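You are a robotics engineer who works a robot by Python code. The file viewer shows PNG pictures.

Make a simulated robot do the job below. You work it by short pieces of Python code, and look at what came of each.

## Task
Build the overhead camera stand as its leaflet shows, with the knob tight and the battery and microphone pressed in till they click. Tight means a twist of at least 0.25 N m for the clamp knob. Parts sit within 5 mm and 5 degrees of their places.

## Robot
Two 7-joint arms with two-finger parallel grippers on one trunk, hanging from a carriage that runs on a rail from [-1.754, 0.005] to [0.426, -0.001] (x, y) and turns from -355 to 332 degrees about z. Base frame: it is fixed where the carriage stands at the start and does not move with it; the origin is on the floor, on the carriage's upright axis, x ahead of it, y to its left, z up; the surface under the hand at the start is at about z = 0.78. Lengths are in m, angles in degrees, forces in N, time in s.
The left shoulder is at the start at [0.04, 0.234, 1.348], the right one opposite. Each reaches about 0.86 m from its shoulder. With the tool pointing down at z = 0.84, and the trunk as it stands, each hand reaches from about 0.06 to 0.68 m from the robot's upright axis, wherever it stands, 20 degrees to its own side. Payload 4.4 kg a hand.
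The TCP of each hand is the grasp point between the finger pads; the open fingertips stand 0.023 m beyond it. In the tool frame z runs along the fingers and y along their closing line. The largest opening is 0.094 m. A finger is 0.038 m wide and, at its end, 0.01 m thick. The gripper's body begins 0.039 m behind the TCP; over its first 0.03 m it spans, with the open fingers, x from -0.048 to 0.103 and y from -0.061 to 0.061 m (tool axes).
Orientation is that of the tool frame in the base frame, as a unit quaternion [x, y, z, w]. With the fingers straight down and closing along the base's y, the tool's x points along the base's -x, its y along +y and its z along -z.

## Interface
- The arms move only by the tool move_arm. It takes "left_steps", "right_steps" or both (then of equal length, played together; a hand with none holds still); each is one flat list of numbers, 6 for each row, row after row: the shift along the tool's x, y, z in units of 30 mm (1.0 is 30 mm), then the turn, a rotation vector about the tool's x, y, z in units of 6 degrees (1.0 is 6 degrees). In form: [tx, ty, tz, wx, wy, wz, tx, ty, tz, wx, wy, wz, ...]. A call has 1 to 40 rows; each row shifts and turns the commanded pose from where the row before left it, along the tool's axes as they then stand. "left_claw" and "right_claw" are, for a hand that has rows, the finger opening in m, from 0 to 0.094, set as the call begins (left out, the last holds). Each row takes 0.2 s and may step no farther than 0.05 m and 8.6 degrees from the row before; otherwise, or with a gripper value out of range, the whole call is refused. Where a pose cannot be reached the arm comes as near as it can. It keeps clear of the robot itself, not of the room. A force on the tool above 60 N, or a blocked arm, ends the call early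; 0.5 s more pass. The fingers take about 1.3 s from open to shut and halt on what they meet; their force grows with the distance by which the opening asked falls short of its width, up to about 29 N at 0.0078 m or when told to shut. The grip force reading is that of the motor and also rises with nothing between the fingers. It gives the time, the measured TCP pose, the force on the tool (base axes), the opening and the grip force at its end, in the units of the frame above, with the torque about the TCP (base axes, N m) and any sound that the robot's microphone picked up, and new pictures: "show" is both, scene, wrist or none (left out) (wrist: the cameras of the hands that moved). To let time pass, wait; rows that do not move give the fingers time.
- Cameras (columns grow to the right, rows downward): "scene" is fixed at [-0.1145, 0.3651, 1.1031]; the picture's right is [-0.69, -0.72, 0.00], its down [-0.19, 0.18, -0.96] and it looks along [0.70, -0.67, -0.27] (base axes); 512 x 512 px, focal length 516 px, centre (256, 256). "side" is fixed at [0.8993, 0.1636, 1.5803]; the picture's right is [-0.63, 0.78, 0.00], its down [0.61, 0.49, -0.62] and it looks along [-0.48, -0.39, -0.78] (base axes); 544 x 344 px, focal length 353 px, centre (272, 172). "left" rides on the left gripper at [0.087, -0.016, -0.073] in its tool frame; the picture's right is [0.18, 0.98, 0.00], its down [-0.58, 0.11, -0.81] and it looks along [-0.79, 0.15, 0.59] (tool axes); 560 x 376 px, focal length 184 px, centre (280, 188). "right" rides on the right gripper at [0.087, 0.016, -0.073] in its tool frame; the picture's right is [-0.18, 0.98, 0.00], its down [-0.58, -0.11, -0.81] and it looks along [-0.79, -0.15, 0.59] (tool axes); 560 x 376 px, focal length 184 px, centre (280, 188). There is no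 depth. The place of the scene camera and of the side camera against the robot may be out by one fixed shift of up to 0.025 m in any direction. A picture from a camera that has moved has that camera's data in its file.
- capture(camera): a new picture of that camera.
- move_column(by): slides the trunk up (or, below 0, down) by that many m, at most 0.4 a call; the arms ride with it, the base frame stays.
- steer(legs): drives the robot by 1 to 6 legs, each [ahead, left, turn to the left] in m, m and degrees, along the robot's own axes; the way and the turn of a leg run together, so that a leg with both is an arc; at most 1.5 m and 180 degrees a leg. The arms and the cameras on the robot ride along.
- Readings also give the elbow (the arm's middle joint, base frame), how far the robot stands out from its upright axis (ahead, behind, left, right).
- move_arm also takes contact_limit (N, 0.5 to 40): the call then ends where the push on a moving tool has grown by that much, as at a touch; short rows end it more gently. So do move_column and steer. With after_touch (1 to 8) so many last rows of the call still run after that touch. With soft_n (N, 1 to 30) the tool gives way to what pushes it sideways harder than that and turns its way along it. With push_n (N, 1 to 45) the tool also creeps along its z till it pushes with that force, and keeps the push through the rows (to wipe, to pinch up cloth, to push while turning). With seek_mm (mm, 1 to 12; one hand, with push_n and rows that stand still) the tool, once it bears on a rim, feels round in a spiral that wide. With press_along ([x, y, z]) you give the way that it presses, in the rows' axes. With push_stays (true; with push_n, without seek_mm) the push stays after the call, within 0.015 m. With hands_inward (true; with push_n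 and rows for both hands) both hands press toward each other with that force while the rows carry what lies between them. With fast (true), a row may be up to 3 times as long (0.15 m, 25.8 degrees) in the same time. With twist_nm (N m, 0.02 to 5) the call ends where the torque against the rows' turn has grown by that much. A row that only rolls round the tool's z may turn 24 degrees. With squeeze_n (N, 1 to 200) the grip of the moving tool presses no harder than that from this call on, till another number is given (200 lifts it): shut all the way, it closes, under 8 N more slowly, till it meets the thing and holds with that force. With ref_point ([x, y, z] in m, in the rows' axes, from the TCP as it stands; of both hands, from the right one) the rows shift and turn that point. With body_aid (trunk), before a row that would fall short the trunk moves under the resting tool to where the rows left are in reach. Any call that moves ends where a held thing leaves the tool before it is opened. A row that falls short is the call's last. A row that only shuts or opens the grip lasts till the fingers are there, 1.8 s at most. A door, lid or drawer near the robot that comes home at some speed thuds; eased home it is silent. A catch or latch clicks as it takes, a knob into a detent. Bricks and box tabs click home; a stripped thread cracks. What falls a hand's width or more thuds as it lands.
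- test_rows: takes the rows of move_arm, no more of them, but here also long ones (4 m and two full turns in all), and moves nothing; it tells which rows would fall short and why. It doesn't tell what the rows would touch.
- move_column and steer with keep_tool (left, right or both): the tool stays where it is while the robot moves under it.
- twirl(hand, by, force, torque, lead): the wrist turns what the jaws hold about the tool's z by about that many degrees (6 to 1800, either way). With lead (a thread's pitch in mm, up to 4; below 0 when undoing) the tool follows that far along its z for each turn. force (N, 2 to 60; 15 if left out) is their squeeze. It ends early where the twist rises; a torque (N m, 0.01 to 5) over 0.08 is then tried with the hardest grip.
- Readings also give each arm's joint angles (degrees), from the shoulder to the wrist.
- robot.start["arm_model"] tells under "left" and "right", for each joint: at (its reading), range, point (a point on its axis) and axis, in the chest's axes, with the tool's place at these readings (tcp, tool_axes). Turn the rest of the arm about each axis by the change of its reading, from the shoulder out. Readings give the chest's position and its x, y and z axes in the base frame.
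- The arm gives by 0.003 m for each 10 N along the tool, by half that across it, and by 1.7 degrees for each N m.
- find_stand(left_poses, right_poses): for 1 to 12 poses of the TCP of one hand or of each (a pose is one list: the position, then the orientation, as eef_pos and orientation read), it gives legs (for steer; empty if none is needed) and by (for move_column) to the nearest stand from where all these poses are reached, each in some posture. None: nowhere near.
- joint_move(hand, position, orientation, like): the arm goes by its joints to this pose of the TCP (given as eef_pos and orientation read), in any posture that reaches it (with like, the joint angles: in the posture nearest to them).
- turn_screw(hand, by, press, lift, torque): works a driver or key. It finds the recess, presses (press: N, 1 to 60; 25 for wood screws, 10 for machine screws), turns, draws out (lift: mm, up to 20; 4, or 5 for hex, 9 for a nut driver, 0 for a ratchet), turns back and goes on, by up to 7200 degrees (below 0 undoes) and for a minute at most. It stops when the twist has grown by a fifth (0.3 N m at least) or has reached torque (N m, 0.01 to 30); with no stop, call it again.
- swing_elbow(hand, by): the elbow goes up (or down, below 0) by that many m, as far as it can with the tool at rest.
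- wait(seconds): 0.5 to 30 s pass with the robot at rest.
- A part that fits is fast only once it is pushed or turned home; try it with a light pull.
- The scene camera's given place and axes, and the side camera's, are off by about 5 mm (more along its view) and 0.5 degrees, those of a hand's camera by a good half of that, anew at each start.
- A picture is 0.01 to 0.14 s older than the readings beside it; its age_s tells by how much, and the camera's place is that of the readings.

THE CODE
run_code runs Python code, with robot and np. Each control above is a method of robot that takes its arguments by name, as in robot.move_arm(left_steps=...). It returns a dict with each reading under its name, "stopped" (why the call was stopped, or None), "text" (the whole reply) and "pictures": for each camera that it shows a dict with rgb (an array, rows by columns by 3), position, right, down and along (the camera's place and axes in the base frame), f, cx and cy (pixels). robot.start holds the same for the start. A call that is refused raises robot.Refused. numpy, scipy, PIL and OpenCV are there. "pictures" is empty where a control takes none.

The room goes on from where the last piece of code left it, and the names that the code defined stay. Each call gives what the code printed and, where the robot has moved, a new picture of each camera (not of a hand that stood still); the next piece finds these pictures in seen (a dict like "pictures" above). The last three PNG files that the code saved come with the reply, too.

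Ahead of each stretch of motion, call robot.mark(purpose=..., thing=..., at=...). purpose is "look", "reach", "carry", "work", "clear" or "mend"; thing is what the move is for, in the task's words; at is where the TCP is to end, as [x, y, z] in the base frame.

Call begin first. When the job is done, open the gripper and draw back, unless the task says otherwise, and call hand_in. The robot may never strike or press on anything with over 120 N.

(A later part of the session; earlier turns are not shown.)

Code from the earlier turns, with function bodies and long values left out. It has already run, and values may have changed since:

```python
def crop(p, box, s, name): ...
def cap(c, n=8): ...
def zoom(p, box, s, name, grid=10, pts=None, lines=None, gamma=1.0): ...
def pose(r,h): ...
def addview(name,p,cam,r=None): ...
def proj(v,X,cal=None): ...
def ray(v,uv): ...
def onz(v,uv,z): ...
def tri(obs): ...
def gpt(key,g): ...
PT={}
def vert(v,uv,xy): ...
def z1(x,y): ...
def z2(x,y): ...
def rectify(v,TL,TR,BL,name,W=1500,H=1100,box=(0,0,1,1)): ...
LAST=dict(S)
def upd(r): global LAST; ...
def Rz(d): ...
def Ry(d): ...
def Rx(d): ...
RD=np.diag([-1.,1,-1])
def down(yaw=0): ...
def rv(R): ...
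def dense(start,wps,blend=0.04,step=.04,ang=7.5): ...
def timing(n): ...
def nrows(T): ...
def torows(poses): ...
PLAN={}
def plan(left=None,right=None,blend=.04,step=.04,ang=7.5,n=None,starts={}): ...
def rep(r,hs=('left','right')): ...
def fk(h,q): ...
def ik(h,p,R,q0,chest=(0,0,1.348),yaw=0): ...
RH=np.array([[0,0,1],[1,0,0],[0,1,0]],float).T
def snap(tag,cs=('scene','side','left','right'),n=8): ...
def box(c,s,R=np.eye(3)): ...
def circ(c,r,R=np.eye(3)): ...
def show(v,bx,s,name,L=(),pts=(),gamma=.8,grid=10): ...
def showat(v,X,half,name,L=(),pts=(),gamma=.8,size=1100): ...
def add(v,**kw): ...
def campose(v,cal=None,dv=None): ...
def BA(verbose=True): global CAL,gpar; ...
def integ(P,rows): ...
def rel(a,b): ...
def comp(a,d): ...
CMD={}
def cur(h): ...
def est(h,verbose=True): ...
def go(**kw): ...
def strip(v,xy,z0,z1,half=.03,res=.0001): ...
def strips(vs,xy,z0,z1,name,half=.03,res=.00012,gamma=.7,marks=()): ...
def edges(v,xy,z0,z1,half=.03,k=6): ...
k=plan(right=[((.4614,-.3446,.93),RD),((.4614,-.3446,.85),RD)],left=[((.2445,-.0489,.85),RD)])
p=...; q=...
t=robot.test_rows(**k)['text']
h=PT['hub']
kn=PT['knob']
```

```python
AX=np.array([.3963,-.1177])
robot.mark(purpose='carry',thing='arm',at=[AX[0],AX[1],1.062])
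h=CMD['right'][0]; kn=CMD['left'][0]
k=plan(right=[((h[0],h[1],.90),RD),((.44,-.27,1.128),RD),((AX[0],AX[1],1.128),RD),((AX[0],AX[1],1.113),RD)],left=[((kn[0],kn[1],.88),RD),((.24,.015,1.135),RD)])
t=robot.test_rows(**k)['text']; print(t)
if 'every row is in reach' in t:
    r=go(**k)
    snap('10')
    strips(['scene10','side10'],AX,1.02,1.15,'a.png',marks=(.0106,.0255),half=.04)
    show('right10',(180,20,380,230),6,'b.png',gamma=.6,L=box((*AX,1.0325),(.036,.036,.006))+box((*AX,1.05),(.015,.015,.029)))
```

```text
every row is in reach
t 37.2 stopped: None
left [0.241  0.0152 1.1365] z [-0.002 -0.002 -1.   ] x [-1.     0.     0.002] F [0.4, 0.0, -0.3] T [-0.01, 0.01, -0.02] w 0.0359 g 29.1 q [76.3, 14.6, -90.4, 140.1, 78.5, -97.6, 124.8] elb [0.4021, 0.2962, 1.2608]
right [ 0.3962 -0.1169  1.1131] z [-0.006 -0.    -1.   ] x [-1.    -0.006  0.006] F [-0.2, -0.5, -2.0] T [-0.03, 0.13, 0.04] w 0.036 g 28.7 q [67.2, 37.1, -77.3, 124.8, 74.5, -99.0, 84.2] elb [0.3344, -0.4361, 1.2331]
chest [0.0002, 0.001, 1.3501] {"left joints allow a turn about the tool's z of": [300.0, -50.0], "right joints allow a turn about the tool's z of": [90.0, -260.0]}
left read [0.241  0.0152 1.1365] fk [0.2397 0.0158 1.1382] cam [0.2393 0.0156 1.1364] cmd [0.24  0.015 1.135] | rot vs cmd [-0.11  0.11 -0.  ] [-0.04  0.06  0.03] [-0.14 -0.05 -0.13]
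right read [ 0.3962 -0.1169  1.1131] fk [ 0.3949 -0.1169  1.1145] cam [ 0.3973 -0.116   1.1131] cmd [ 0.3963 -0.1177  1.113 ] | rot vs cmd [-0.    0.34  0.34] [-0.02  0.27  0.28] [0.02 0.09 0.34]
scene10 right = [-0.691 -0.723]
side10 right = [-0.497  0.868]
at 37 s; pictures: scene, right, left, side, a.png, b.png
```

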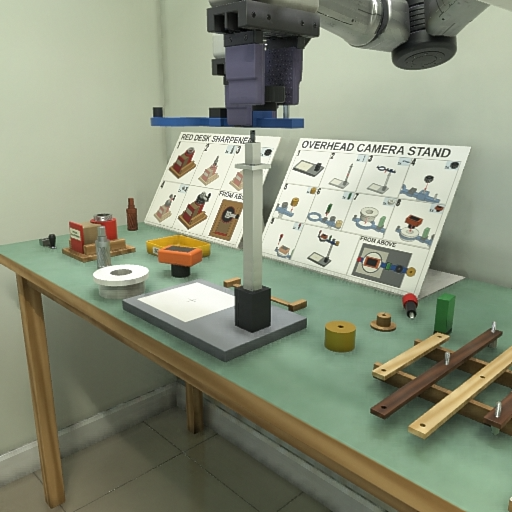

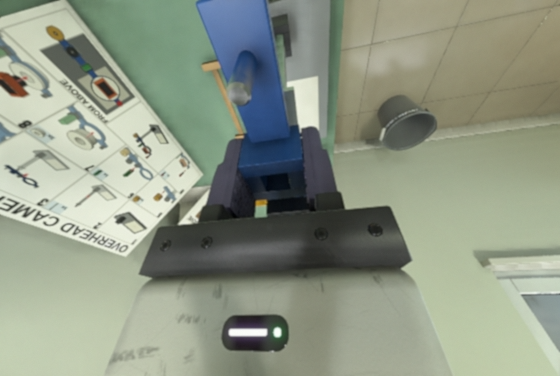

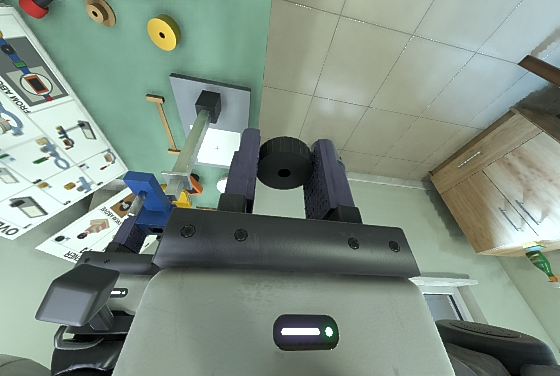

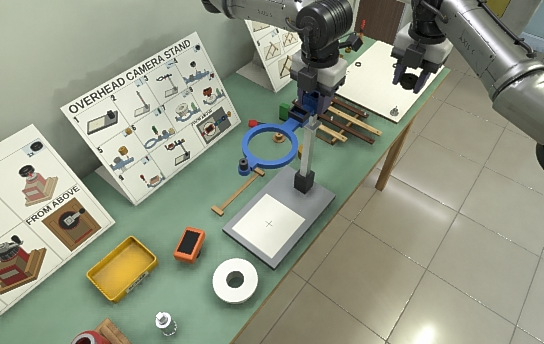

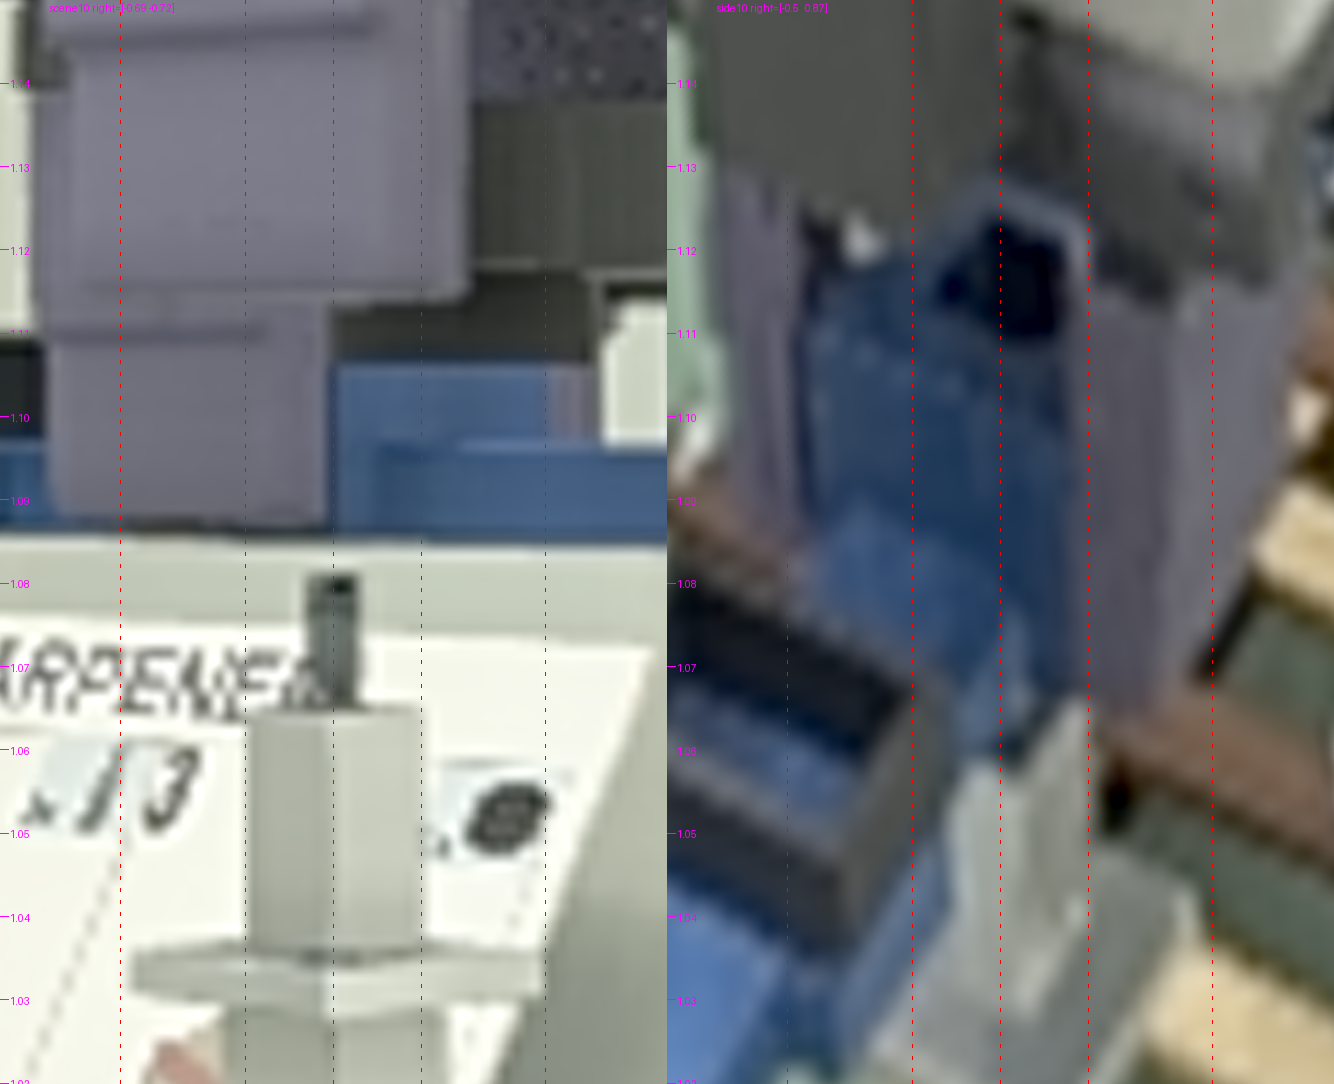

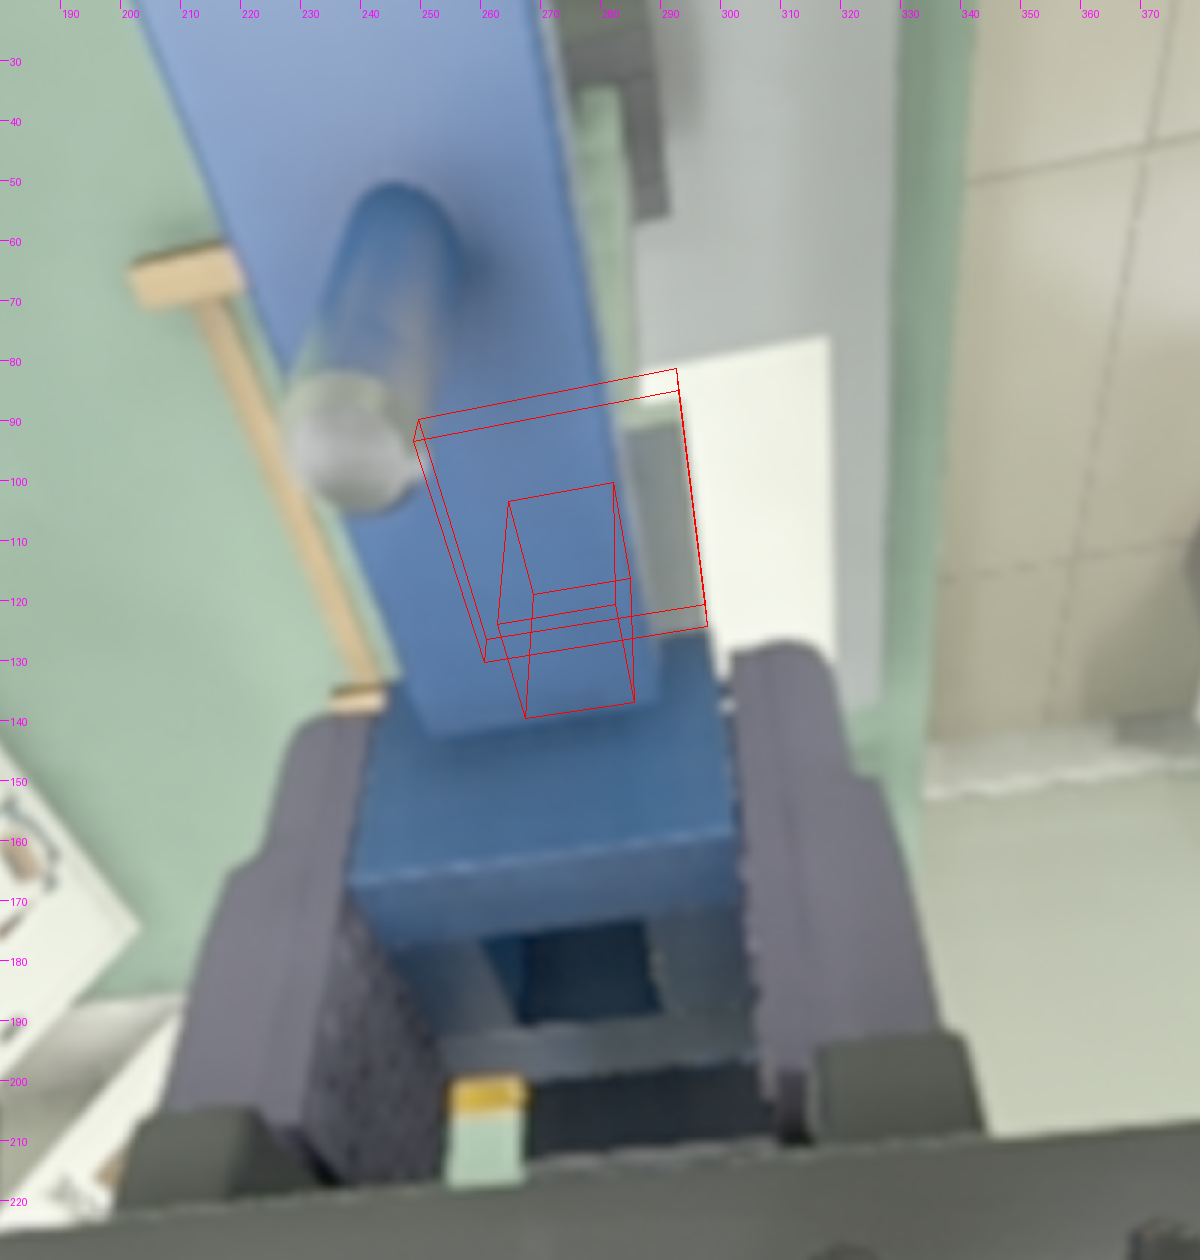

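```python
p,R=CMD['right']; p1=p+[.0006,-.0003,-.008]
r=go(**plan(right=[(p1,R),((p1[0],p1[1],1.058),R)],step=.005,blend=.002),contact_limit=6)
snap('11',('scene','side','right'))
strips(['scene11','side11'],AX,1.02,1.15,'a.png',marks=(.0106,.0255),half=.04)
show('right11',(180,20,380,230),6,'b.png',gamma=.6,L=box((*AX,1.0325),(.036,.036,.006))+box((*AX,1.05),(.015,.015,.029)))
```

```text
t 40.2 stopped: stopped in row 13 (right hand): the force on the tool changed by as much as was asked; the commanded pose now lies on the row's line, as far along as the tool got
right [ 0.3963 -0.1183  1.0642] z [-0.006 -0.    -1.   ] x [-1.    -0.006  0.006] F [0.5, -0.8, -2.3] T [-0.02, 0.12, -0.02] w 0.036 g 29.0 q [62.6, 37.2, -80.2, 122.3, 68.1, -95.2, 81.8] elb [0.3206, -0.4364, 1.207]
chest [0.0004, 0.001, 1.35] {"right joints allow a turn about the tool's z of": [100.0, -260.0], 'stopped in row 13 (right hand)': "the force on the tool changed by as much as was asked; the commanded pose now lies on the row's line, as far along as the tool got"}
right read [ 0.3963 -0.1183  1.0642] fk [ 0.3957 -0.117   1.0658] cam [ 0.3979 -0.1178  1.0656] cmd [ 0.3969 -0.118   1.058 ] | rot vs cmd [-0.    0.34  0.34] [0.11 0.25 0.41] [-0.11  0.14  0.29]
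scene11 right = [-0.691 -0.723]
side11 right = [-0.497  0.868]
at 40 s; pictures: scene, right, side, a.png, b.png
```

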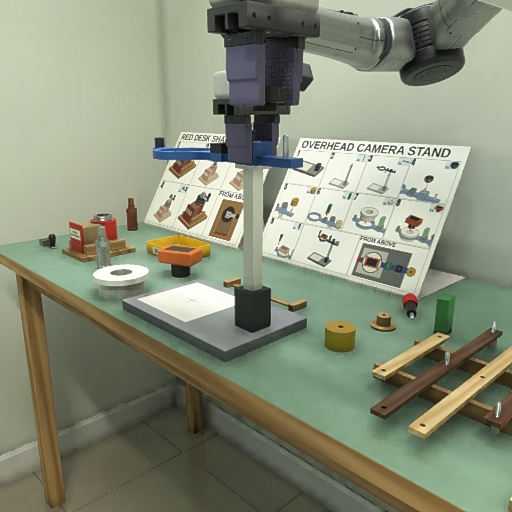

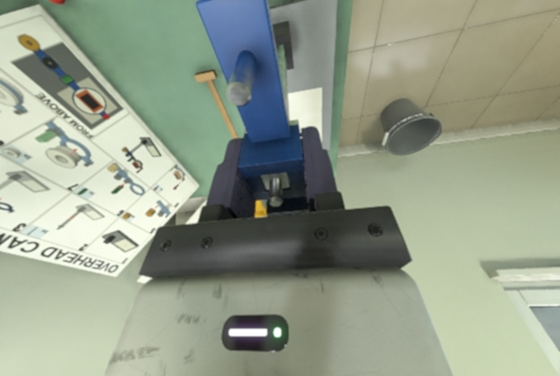

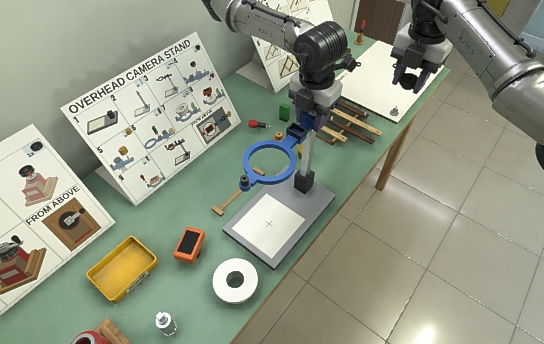

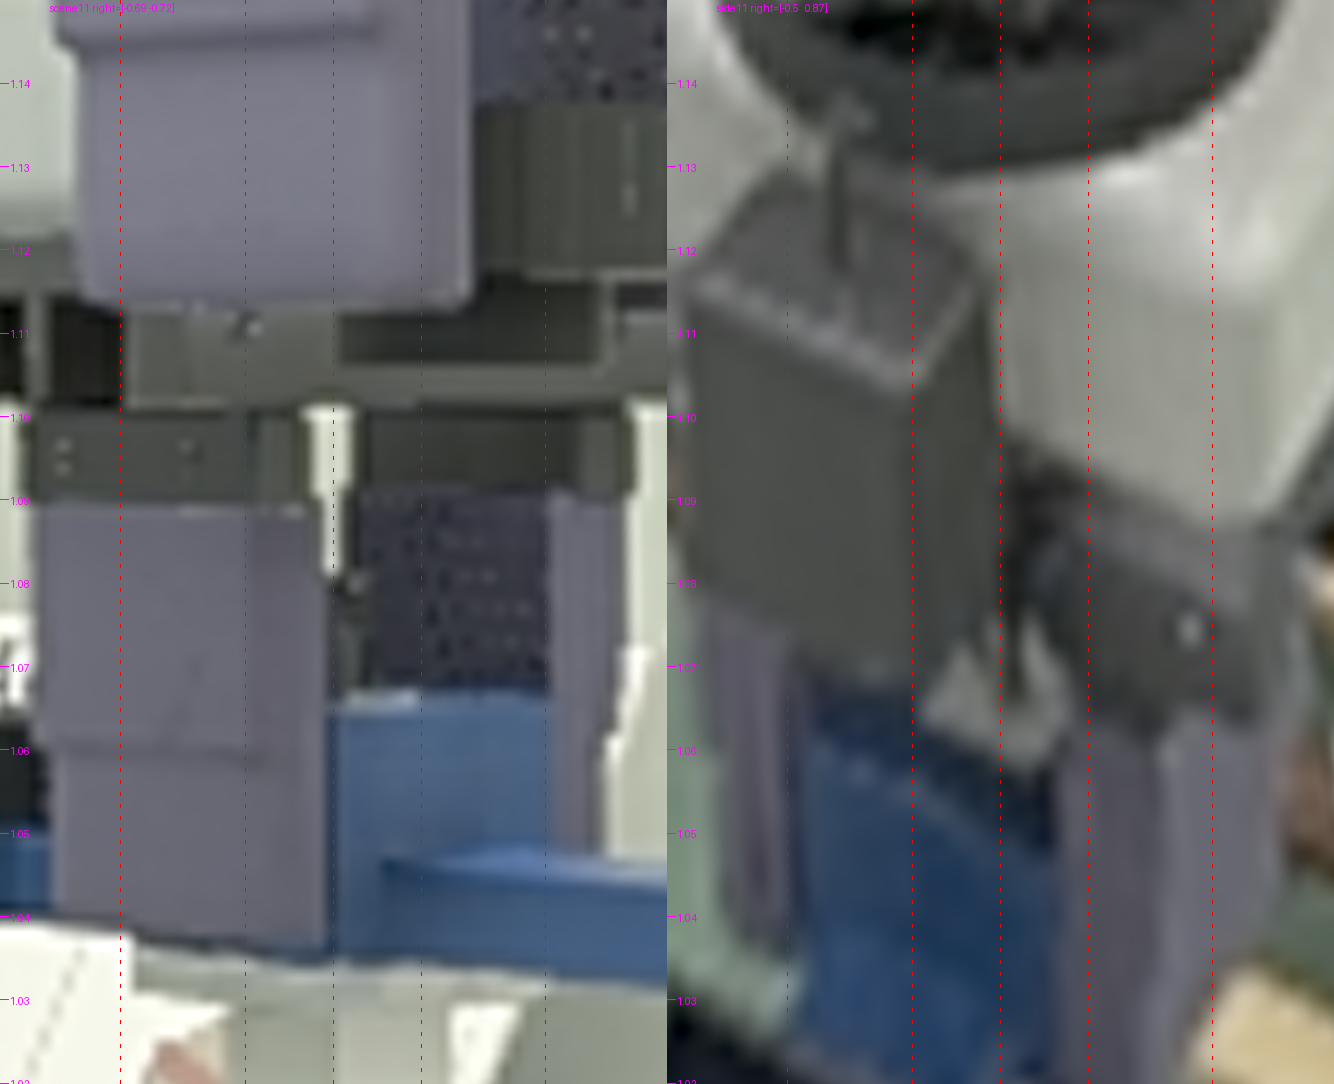

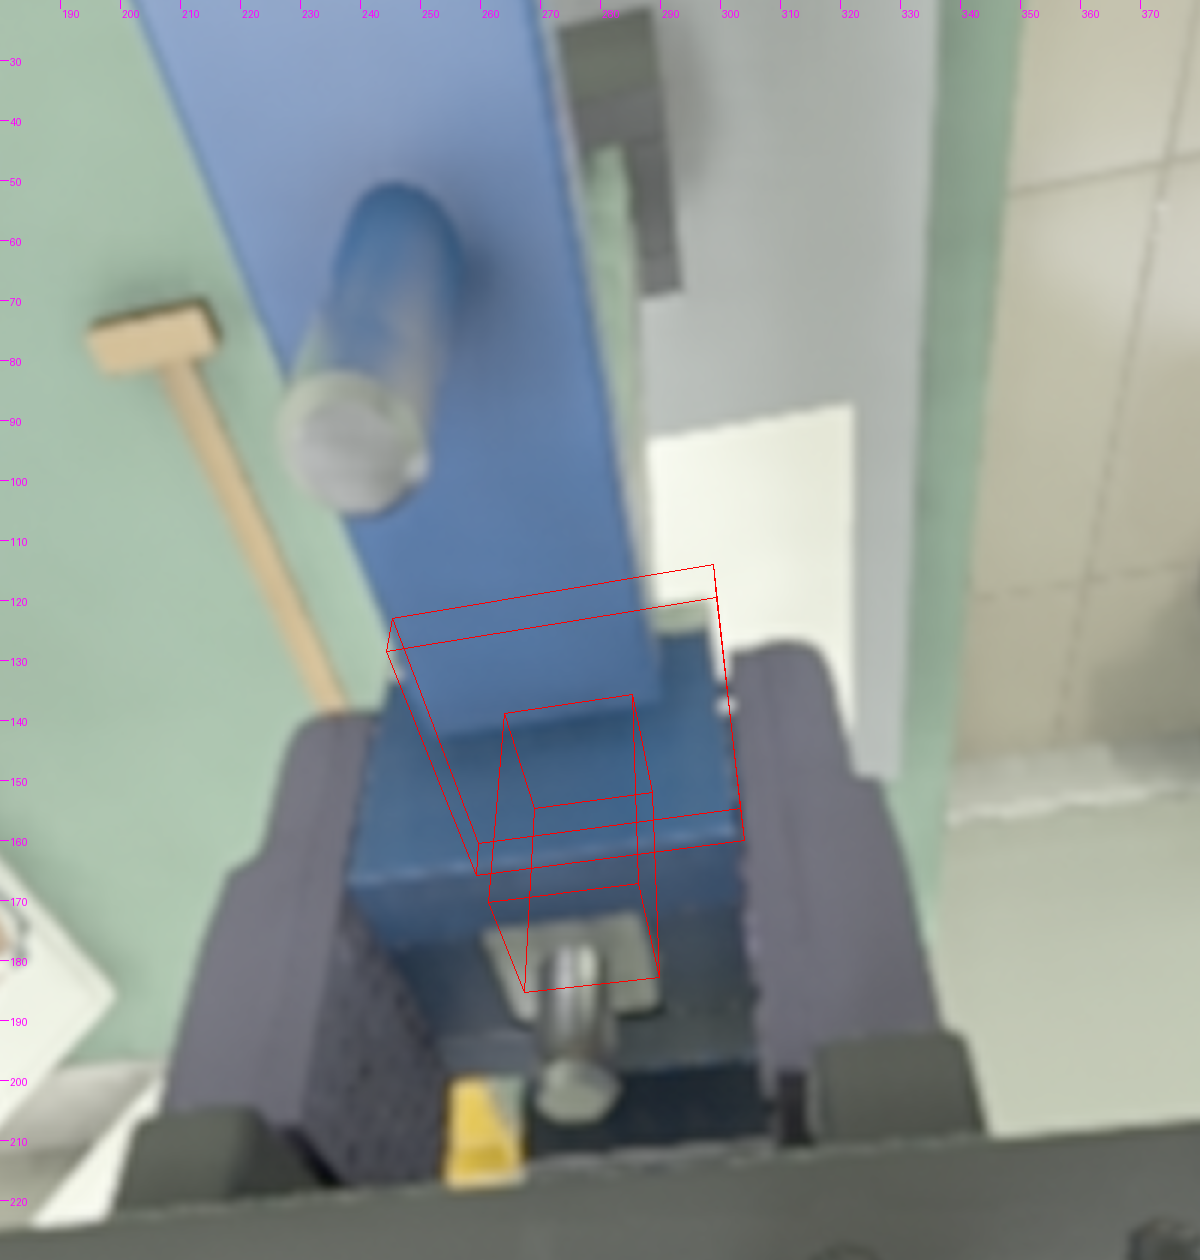

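```python
print('knob in hand',onz('leftT',(284.1,172.9),.0074))
p,R=CMD['right']
robot.mark(purpose='clear',thing='arm',at=[.375,-.21,1.125])
r=go(right_steps=[0]*6,right_claw=0.066)
r=go(**plan(right=[((p[0],p[1],1.13),RD),((.375,-.21,1.125),RD)],blend=.015))
cw=PT['cw']; ko=onz('leftT',(284.1,172.9),.0074)
tgt=np.array([.3968+ko[0],-.1176,1.116])
k=plan(right=[((.30,-.27,1.05),RD),((cw[0],-.22,.90),RD),((cw[0],cw[1],.87),RD),((cw[0],cw[1],.85),RD)],left=[(tgt+[0,0,.018],RD),(tgt,RD)],blend=.03)
t=robot.test_rows(**k)['text']; print(t)
if 'every row is in reach' in t:
    robot.mark(purpose='carry',thing='clamp knob',at=list(tgt))
    r=go(**k)
    snap('12')
    strips(['scene12','side12'],AX,1.02,1.15,'a.png',marks=(.003,.018),half=.04)
    show('left12',(210,40,360,220),7,'b.png',gamma=.6,L=box((*AX,1.0665-.0145),(.036,.036,.029))+circ((*AX,1.083),.003))
    show('right12',(80,0,480,240),4,'c.png',pts=list(PT.values()),L=circ(cw,.022))
```

```text
knob in hand [-0.0011  0.0001  0.0074]
t 41.2 stopped: None
right [ 0.3962 -0.1182  1.0641] z [-0.006 -0.    -1.   ] x [-1.    -0.006  0.006] F [-0.2, -0.7, 0.1] T [0.0, 0.02, 0.02] w 0.066 g 0.2 q [62.6, 37.2, -80.2, 122.2, 68.1, -95.2, 81.8] elb [0.3206, -0.4364, 1.207]
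chest [0.0004, 0.001, 1.3502] {'left_mean force': [0.12, -0.16, -0.36], 'right_mean force': [0.34, 0.13, -0.42], "right joints allow a turn about the tool's z of": [100.0, -260.0]}
right read [ 0.3962 -0.1182  1.0641] fk [ 0.3962 -0.1172  1.0658] cam [ 0.3977 -0.1177  1.0655] cmd [ 0.3966 -0.1177  1.0652] | rot vs cmd [ 0.   0.1 -0. ] [ 0.07  0.02 -0.03] [-0.11 -0.08 -0.05]
t 42.8 stopped: None
right [ 0.3755 -0.211   1.1246] z [ 0.002 -0.004 -1.   ] x [-1.     0.002 -0.002] F [-0.1, 0.5, -0.4] T [0.0, -0.03, -0.04] w 0.066 g 0.0 q [64.9, 53.5, -73.2, 132.7, 76.4, -97.2, 76.3] elb [0.2651, -0.5181, 1.2526]
chest [0.0004, 0.0009, 1.3502] {"right joints allow a turn about the tool's z of": [100.0, -250.0]}
right read [ 0.3755 -0.211   1.1246] fk [ 0.3745 -0.2102  1.1255] cam [ 0.3754 -0.2114  1.1251] cmd [ 0.375 -0.21   1.125] | rot vs cmd [-0.23 -0.11 -0.11] [-0.16 -0.2  -0.14] [-0.31 -0.18 -0.27]
every row is in reach
t 45.5 stopped: None
left [ 0.3972 -0.1189  1.1182] z [-0.    -0.002 -1.   ] x [-1.     0.002 -0.   ] F [-0.1, 0.4, -0.3] T [0.03, 0.0, -0.01] w 0.0359 g 28.8 q [77.7, 0.9, -88.7, 98.5, 78.0, -92.8, 97.1] elb [0.4047, 0.2079, 1.2684]
right [ 0.2889 -0.1882  0.8475] z [ 0.002 -0.004 -1.   ] x [-1.     0.002 -0.002] F [-0.2, 0.7, 0.1] T [-0.01, -0.03, -0.01] w 0.066 g 0.0 q [36.8, 46.3, -90.9, 116.5, 37.7, -74.0, 78.7] elb [0.2058, -0.4842, 1.1238]
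chest [0.0004, 0.0011, 1.3505] {"left joints allow a turn about the tool's z of": [270.0, -80.0], "right joints allow a turn about the tool's z of": [170.0, -290.0]}
left read [ 0.3972 -0.1189  1.1182] fk [ 0.396  -0.1172  1.12  ] cam [ 0.3952 -0.1169  1.1178] cmd [ 0.3957 -0.1176  1.116 ] | rot vs cmd [-0.11 -0.   -0.11] [-0.07  0.02 -0.05] [-0.04 -0.09 -0.17]
right read [ 0.2889 -0.1882  0.8475] fk [ 0.2881 -0.1878  0.849 ] cam [ 0.2887 -0.1869  0.8472] cmd [ 0.2873 -0.1875  0.85  ] | rot vs cmd [-0.23 -0.11 -0.11] [-0.26 -0.14 -0.16] [-0.3  -0.05 -0.12]
scene12 right = [-0.691 -0.723]
side12 right = [-0.497  0.868]
at 45 s; pictures: scene, right, left, side, a.png, b.png, c.png
```

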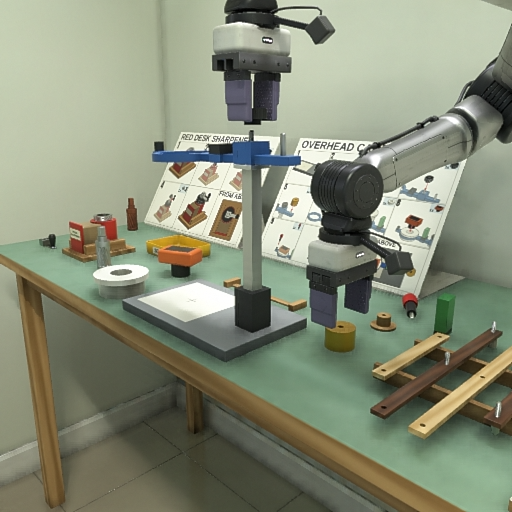

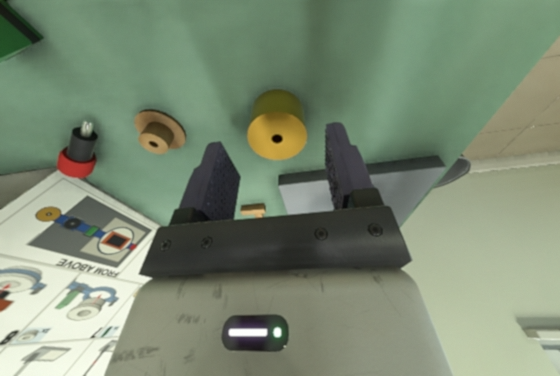

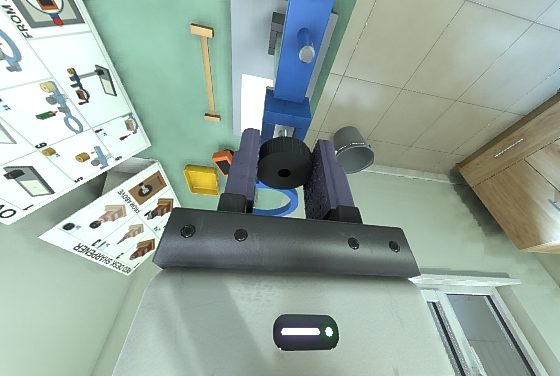

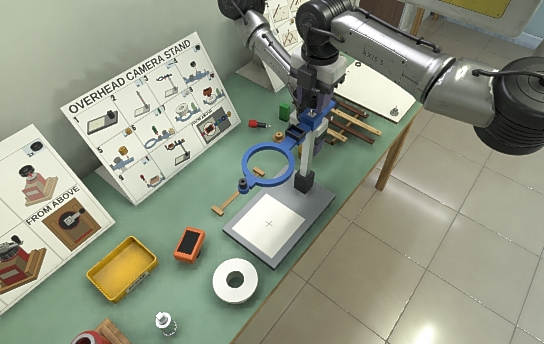

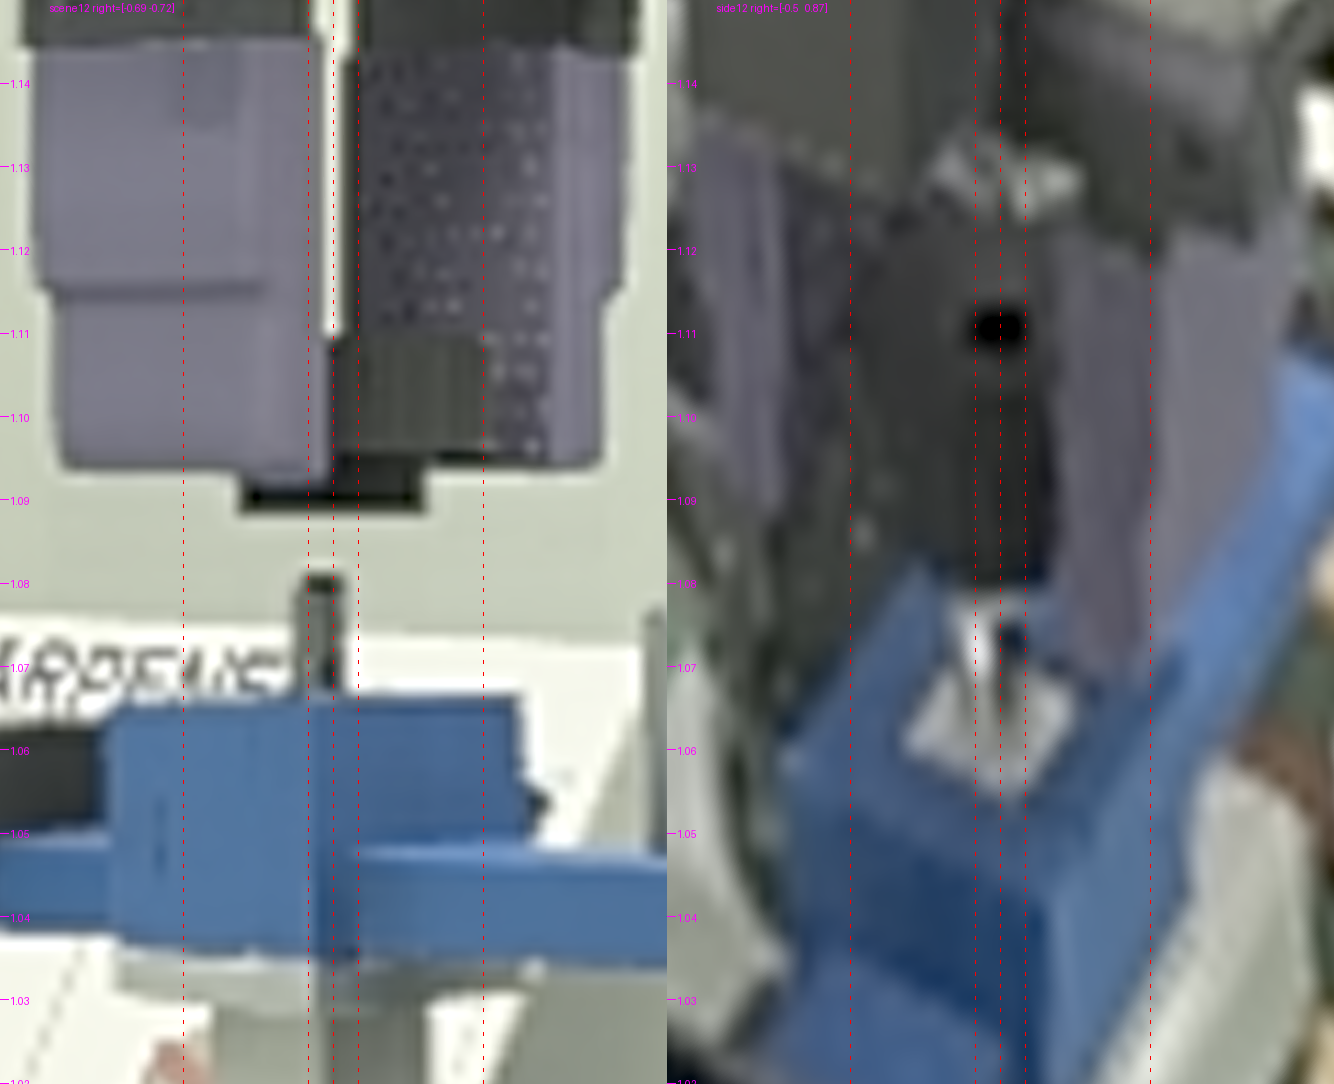

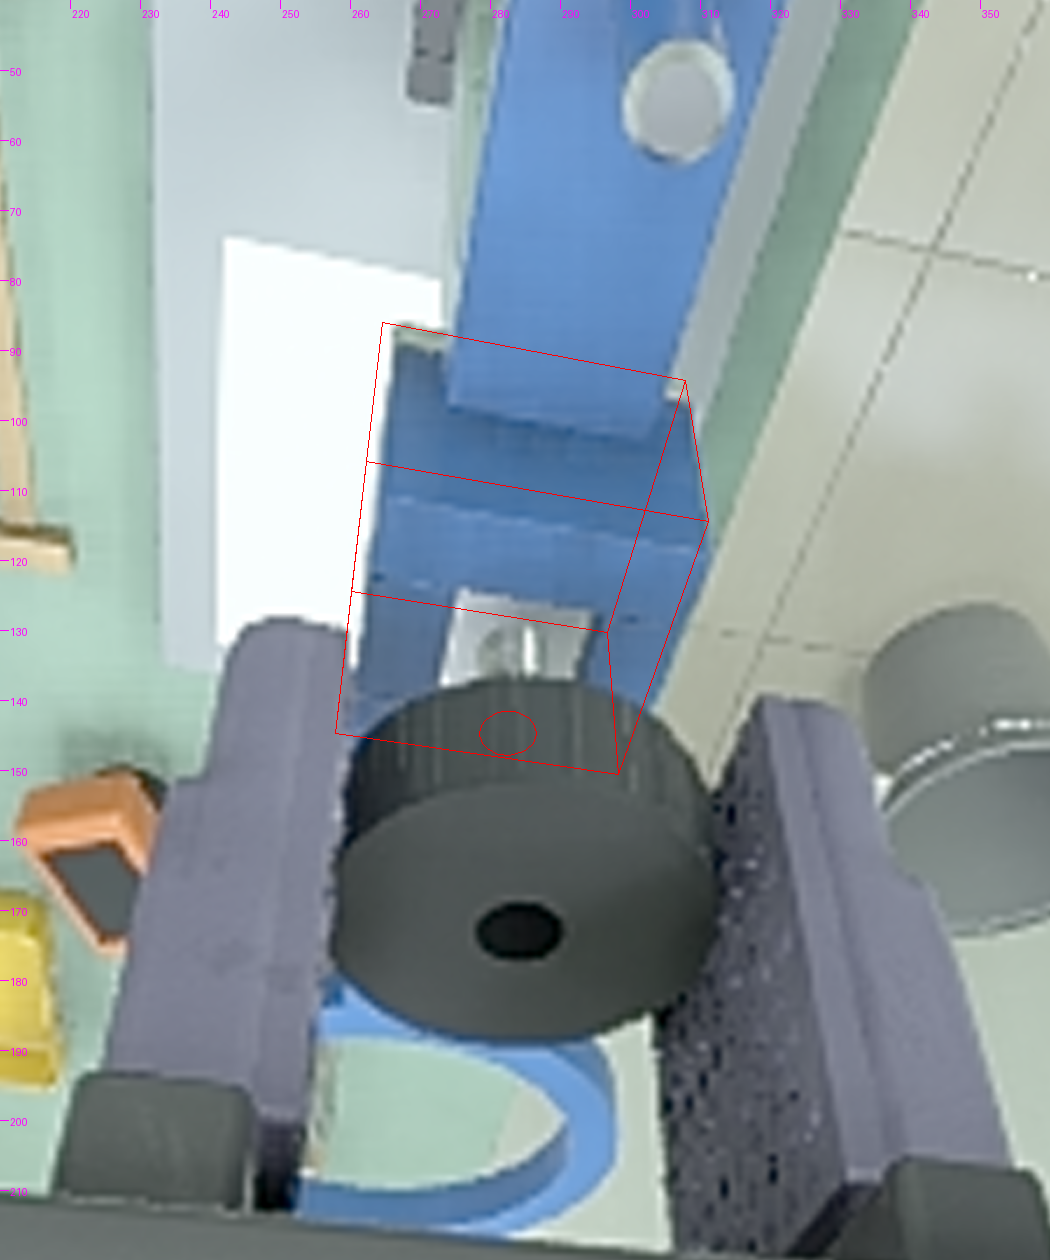

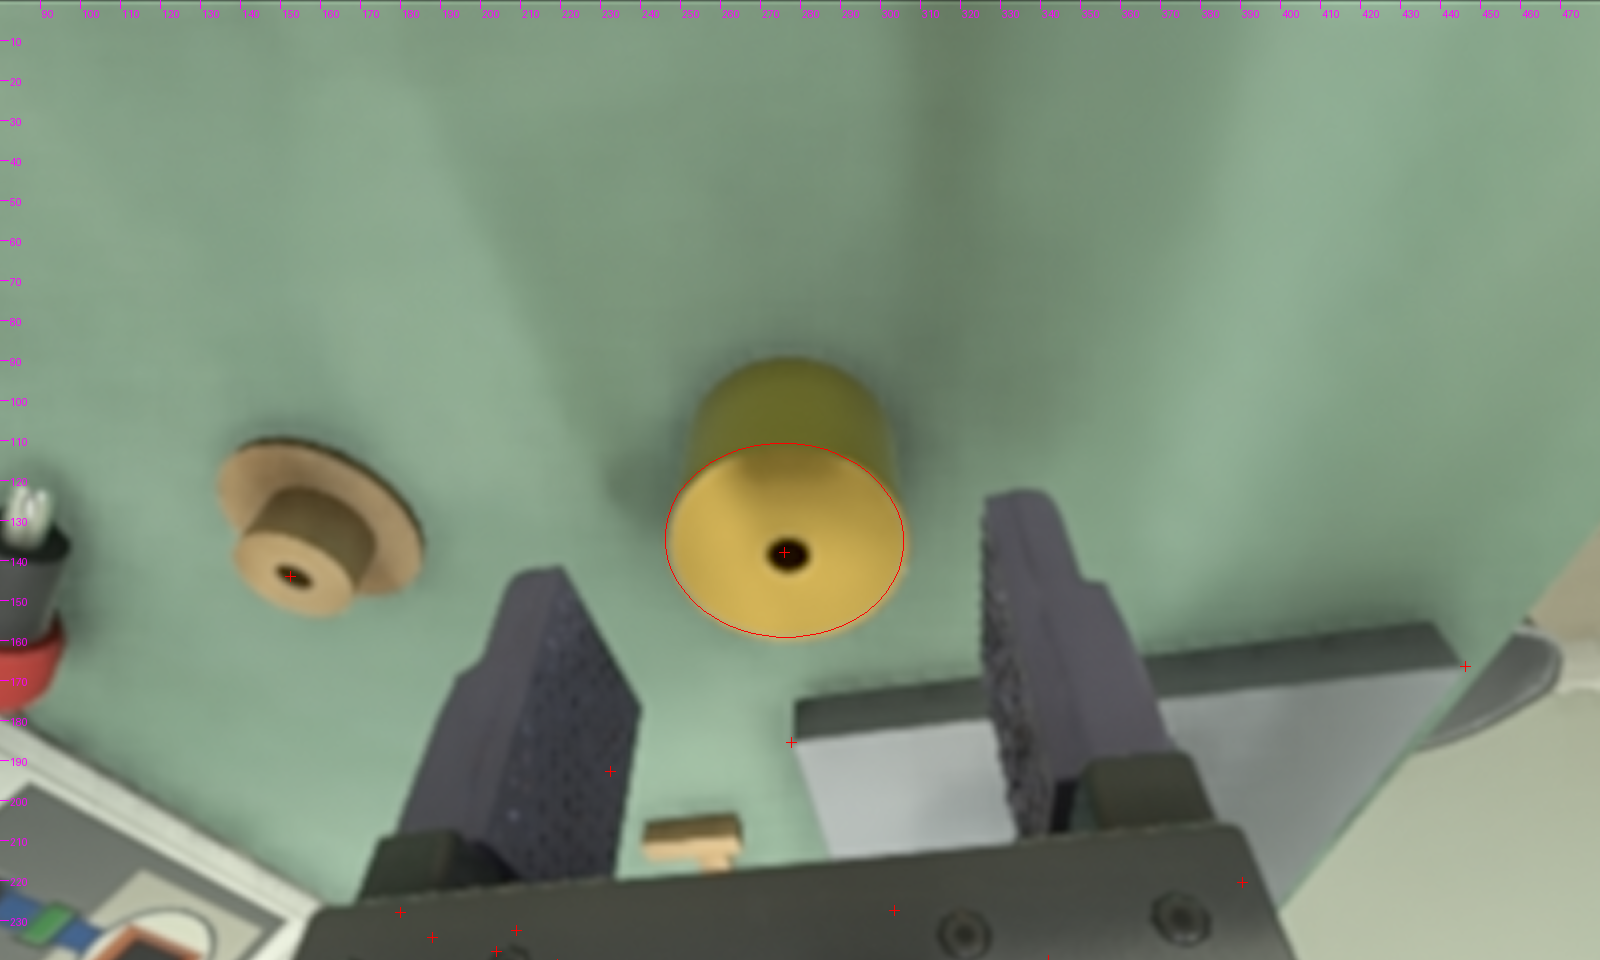

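```python
p,R=CMD['left']; p1=p+[.0024,.0001,-.004]
r=go(**plan(left=[(p1,R),(p1+[0,0,-.018],R)],step=.003,blend=.001),contact_limit=4)
snap('13',('scene','side','left'))
strips(['scene13','side13'],AX,1.04,1.13,'a.png',marks=(.003,.018),half=.04)
```

```text
t 47.8 stopped: stopped in row 9 (left hand): the force on the tool changed by as much as was asked; the commanded pose now lies on the row's line, as far along as the tool got
left [ 0.398  -0.1176  1.1006] z [-0.002 -0.002 -1.   ] x [-1.     0.     0.002] F [0.2, 0.1, 0.3] T [0.02, 0.03, -0.01] w 0.0359 g 29.2 q [76.3, 1.0, -89.8, 97.5, 76.5, -91.7, 96.3] elb [0.403, 0.2105, 1.2611]
chest [0.0005, 0.0009, 1.3505] {"left joints allow a turn about the tool's z of": [270.0, -80.0], 'stopped in row 9 (left hand)': "the force on the tool changed by as much as was asked; the commanded pose now lies on the row's line, as far along as the tool got"}
left read [ 0.398  -0.1176  1.1006] fk [ 0.3986 -0.1169  1.1032] cam [ 0.3979 -0.1179  1.1003] cmd [ 0.3981 -0.1175  1.094 ] | rot vs cmd [-0.11  0.11 -0.  ] [-0.03  0.09  0.03] [-0.06  0.01 -0.14]
scene13 right = [-0.691 -0.723]
side13 right = [-0.497  0.868]
at 48 s; pictures: scene, left, side, a.png
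```

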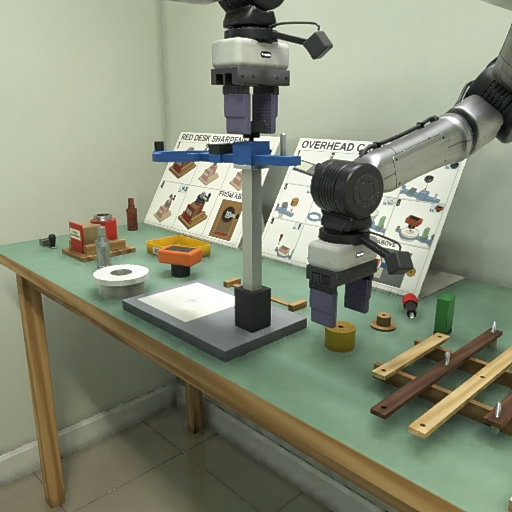

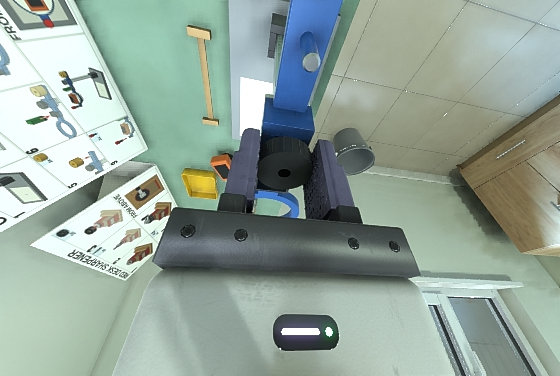

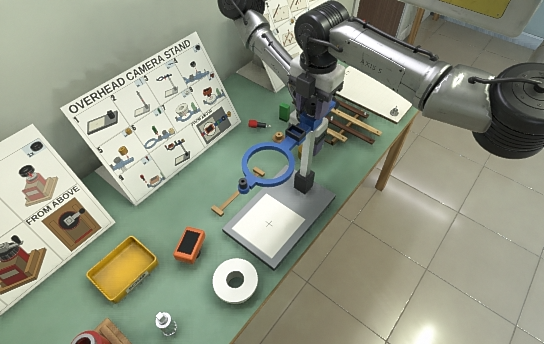

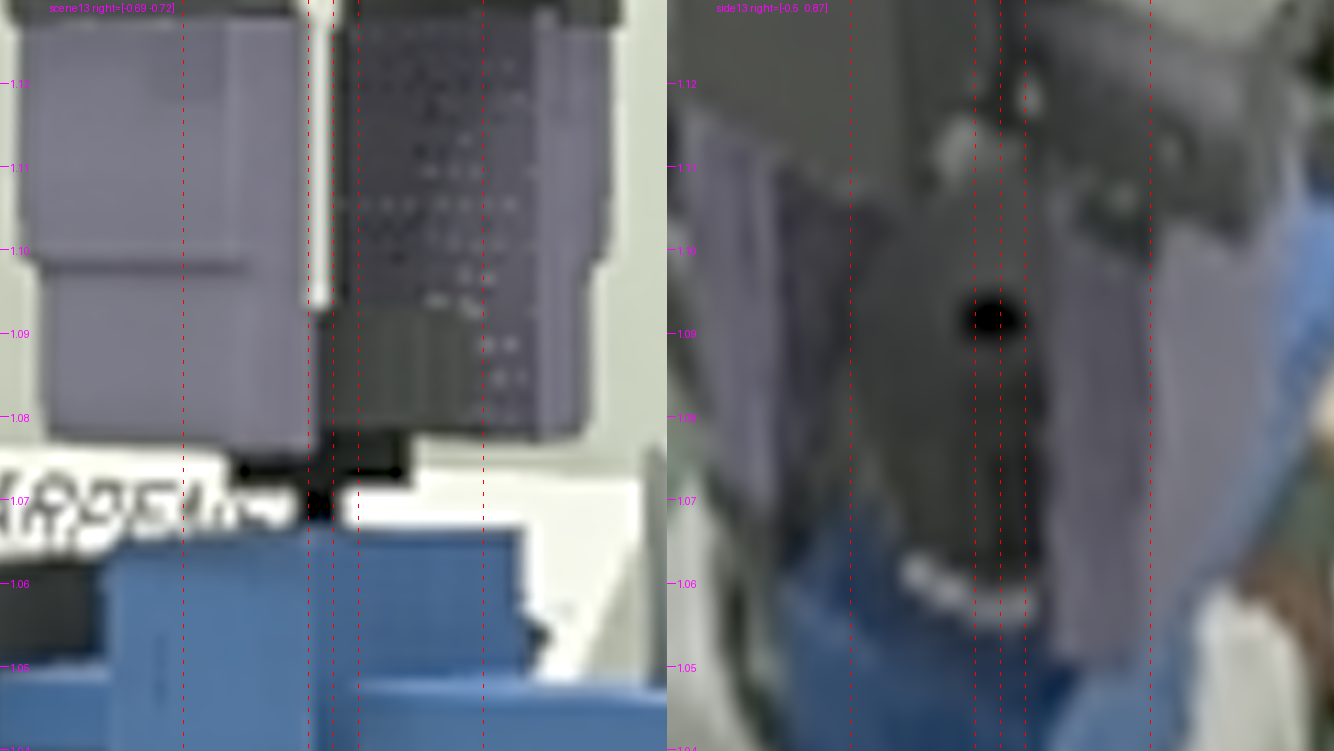

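```python
robot.mark(purpose='work',thing='clamp knob',at=[.398,-.1176,1.095])
r=upd(robot.twirl(hand='left',by=360,force=20,torque=0.4,lead=2)); rep(r,['left']); print(r['text'][-700:])
CMD['left']=est('left')
snap('14',('scene','side','left'))
strips(['scene14','side14'],AX,1.04,1.13,'a.png',marks=(.003,.018),half=.04)
```

```text
t 60.8 stopped: None
left [ 0.397  -0.1193  1.098 ] z [-0.004 -0.008 -1.   ] x [ 1.    -0.002 -0.004] F [-0.1, -0.6, -0.6] T [-0.02, 0.0, -0.03] w 0.0549 g 0.1 q [77.5, 1.0, -91.4, 97.6, 77.6, -89.7, -83.3] elb [0.4062, 0.2078, 1.271]
chest [0.0007, 0.0003, 1.3509] {'left_mean force': [0.1, -0.14, 0.03], 'right_mean force': [0.05, 0.19, 0.13], 'fingers rolled': 360.0, 'strokes': 3}
es: [77.5, 1.0, -91.4, 97.6, 77.6, -89.7, -83.3]
left_elbow: [0.4062, 0.2078, 1.271]
right_eef_pos: [0.2889, -0.1885, 0.8478]
right_orientation: [0.002, 1.0, -0.002, 0.001]
right_force: [-0.4, 0.0, -0.3]
right_mean force: [0.05, 0.19, 0.13]
right_ft_torque: [0.0, -0.02, -0.02]
right_grip_width: 0.066
right_gripper_force: 0.1
right_joint angles: [36.7, 46.3, -90.8, 116.5, 37.7, -74.0, 78.7]
right_elbow: [0.2095, -0.4834, 1.1262]
trunk travel left (down, up): [-0.486, 0.284]
robot x, y, heading: [0.0009, -0.0026, -0.1]
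stands out: [0.514, 0.094, 0.294, 0.55]
chest position: [0.0007, 0.0003, 1.3509]
chest axes: [[1.0, 0.0, 0.0], [0.0, 1.0, 0.0], [0.0, 0.0, 1.0]]
fingers rolled: 360.0
strokes: 3
left read [ 0.397  -0.1193  1.098 ] fk [ 0.3974 -0.1185  1.1014] cam [ 0.3988 -0.1191  1.1005] cmd [ 0.3982 -0.1175  1.1013] | rot vs cmd [  0.47   0.83 179.92] [  0.49   0.66 180.  ] [  0.63   0.49 179.95]
scene14 right = [-0.691 -0.723]
side14 right = [-0.497  0.868]
at 61 s; pictures: scene, left, side, a.png
```

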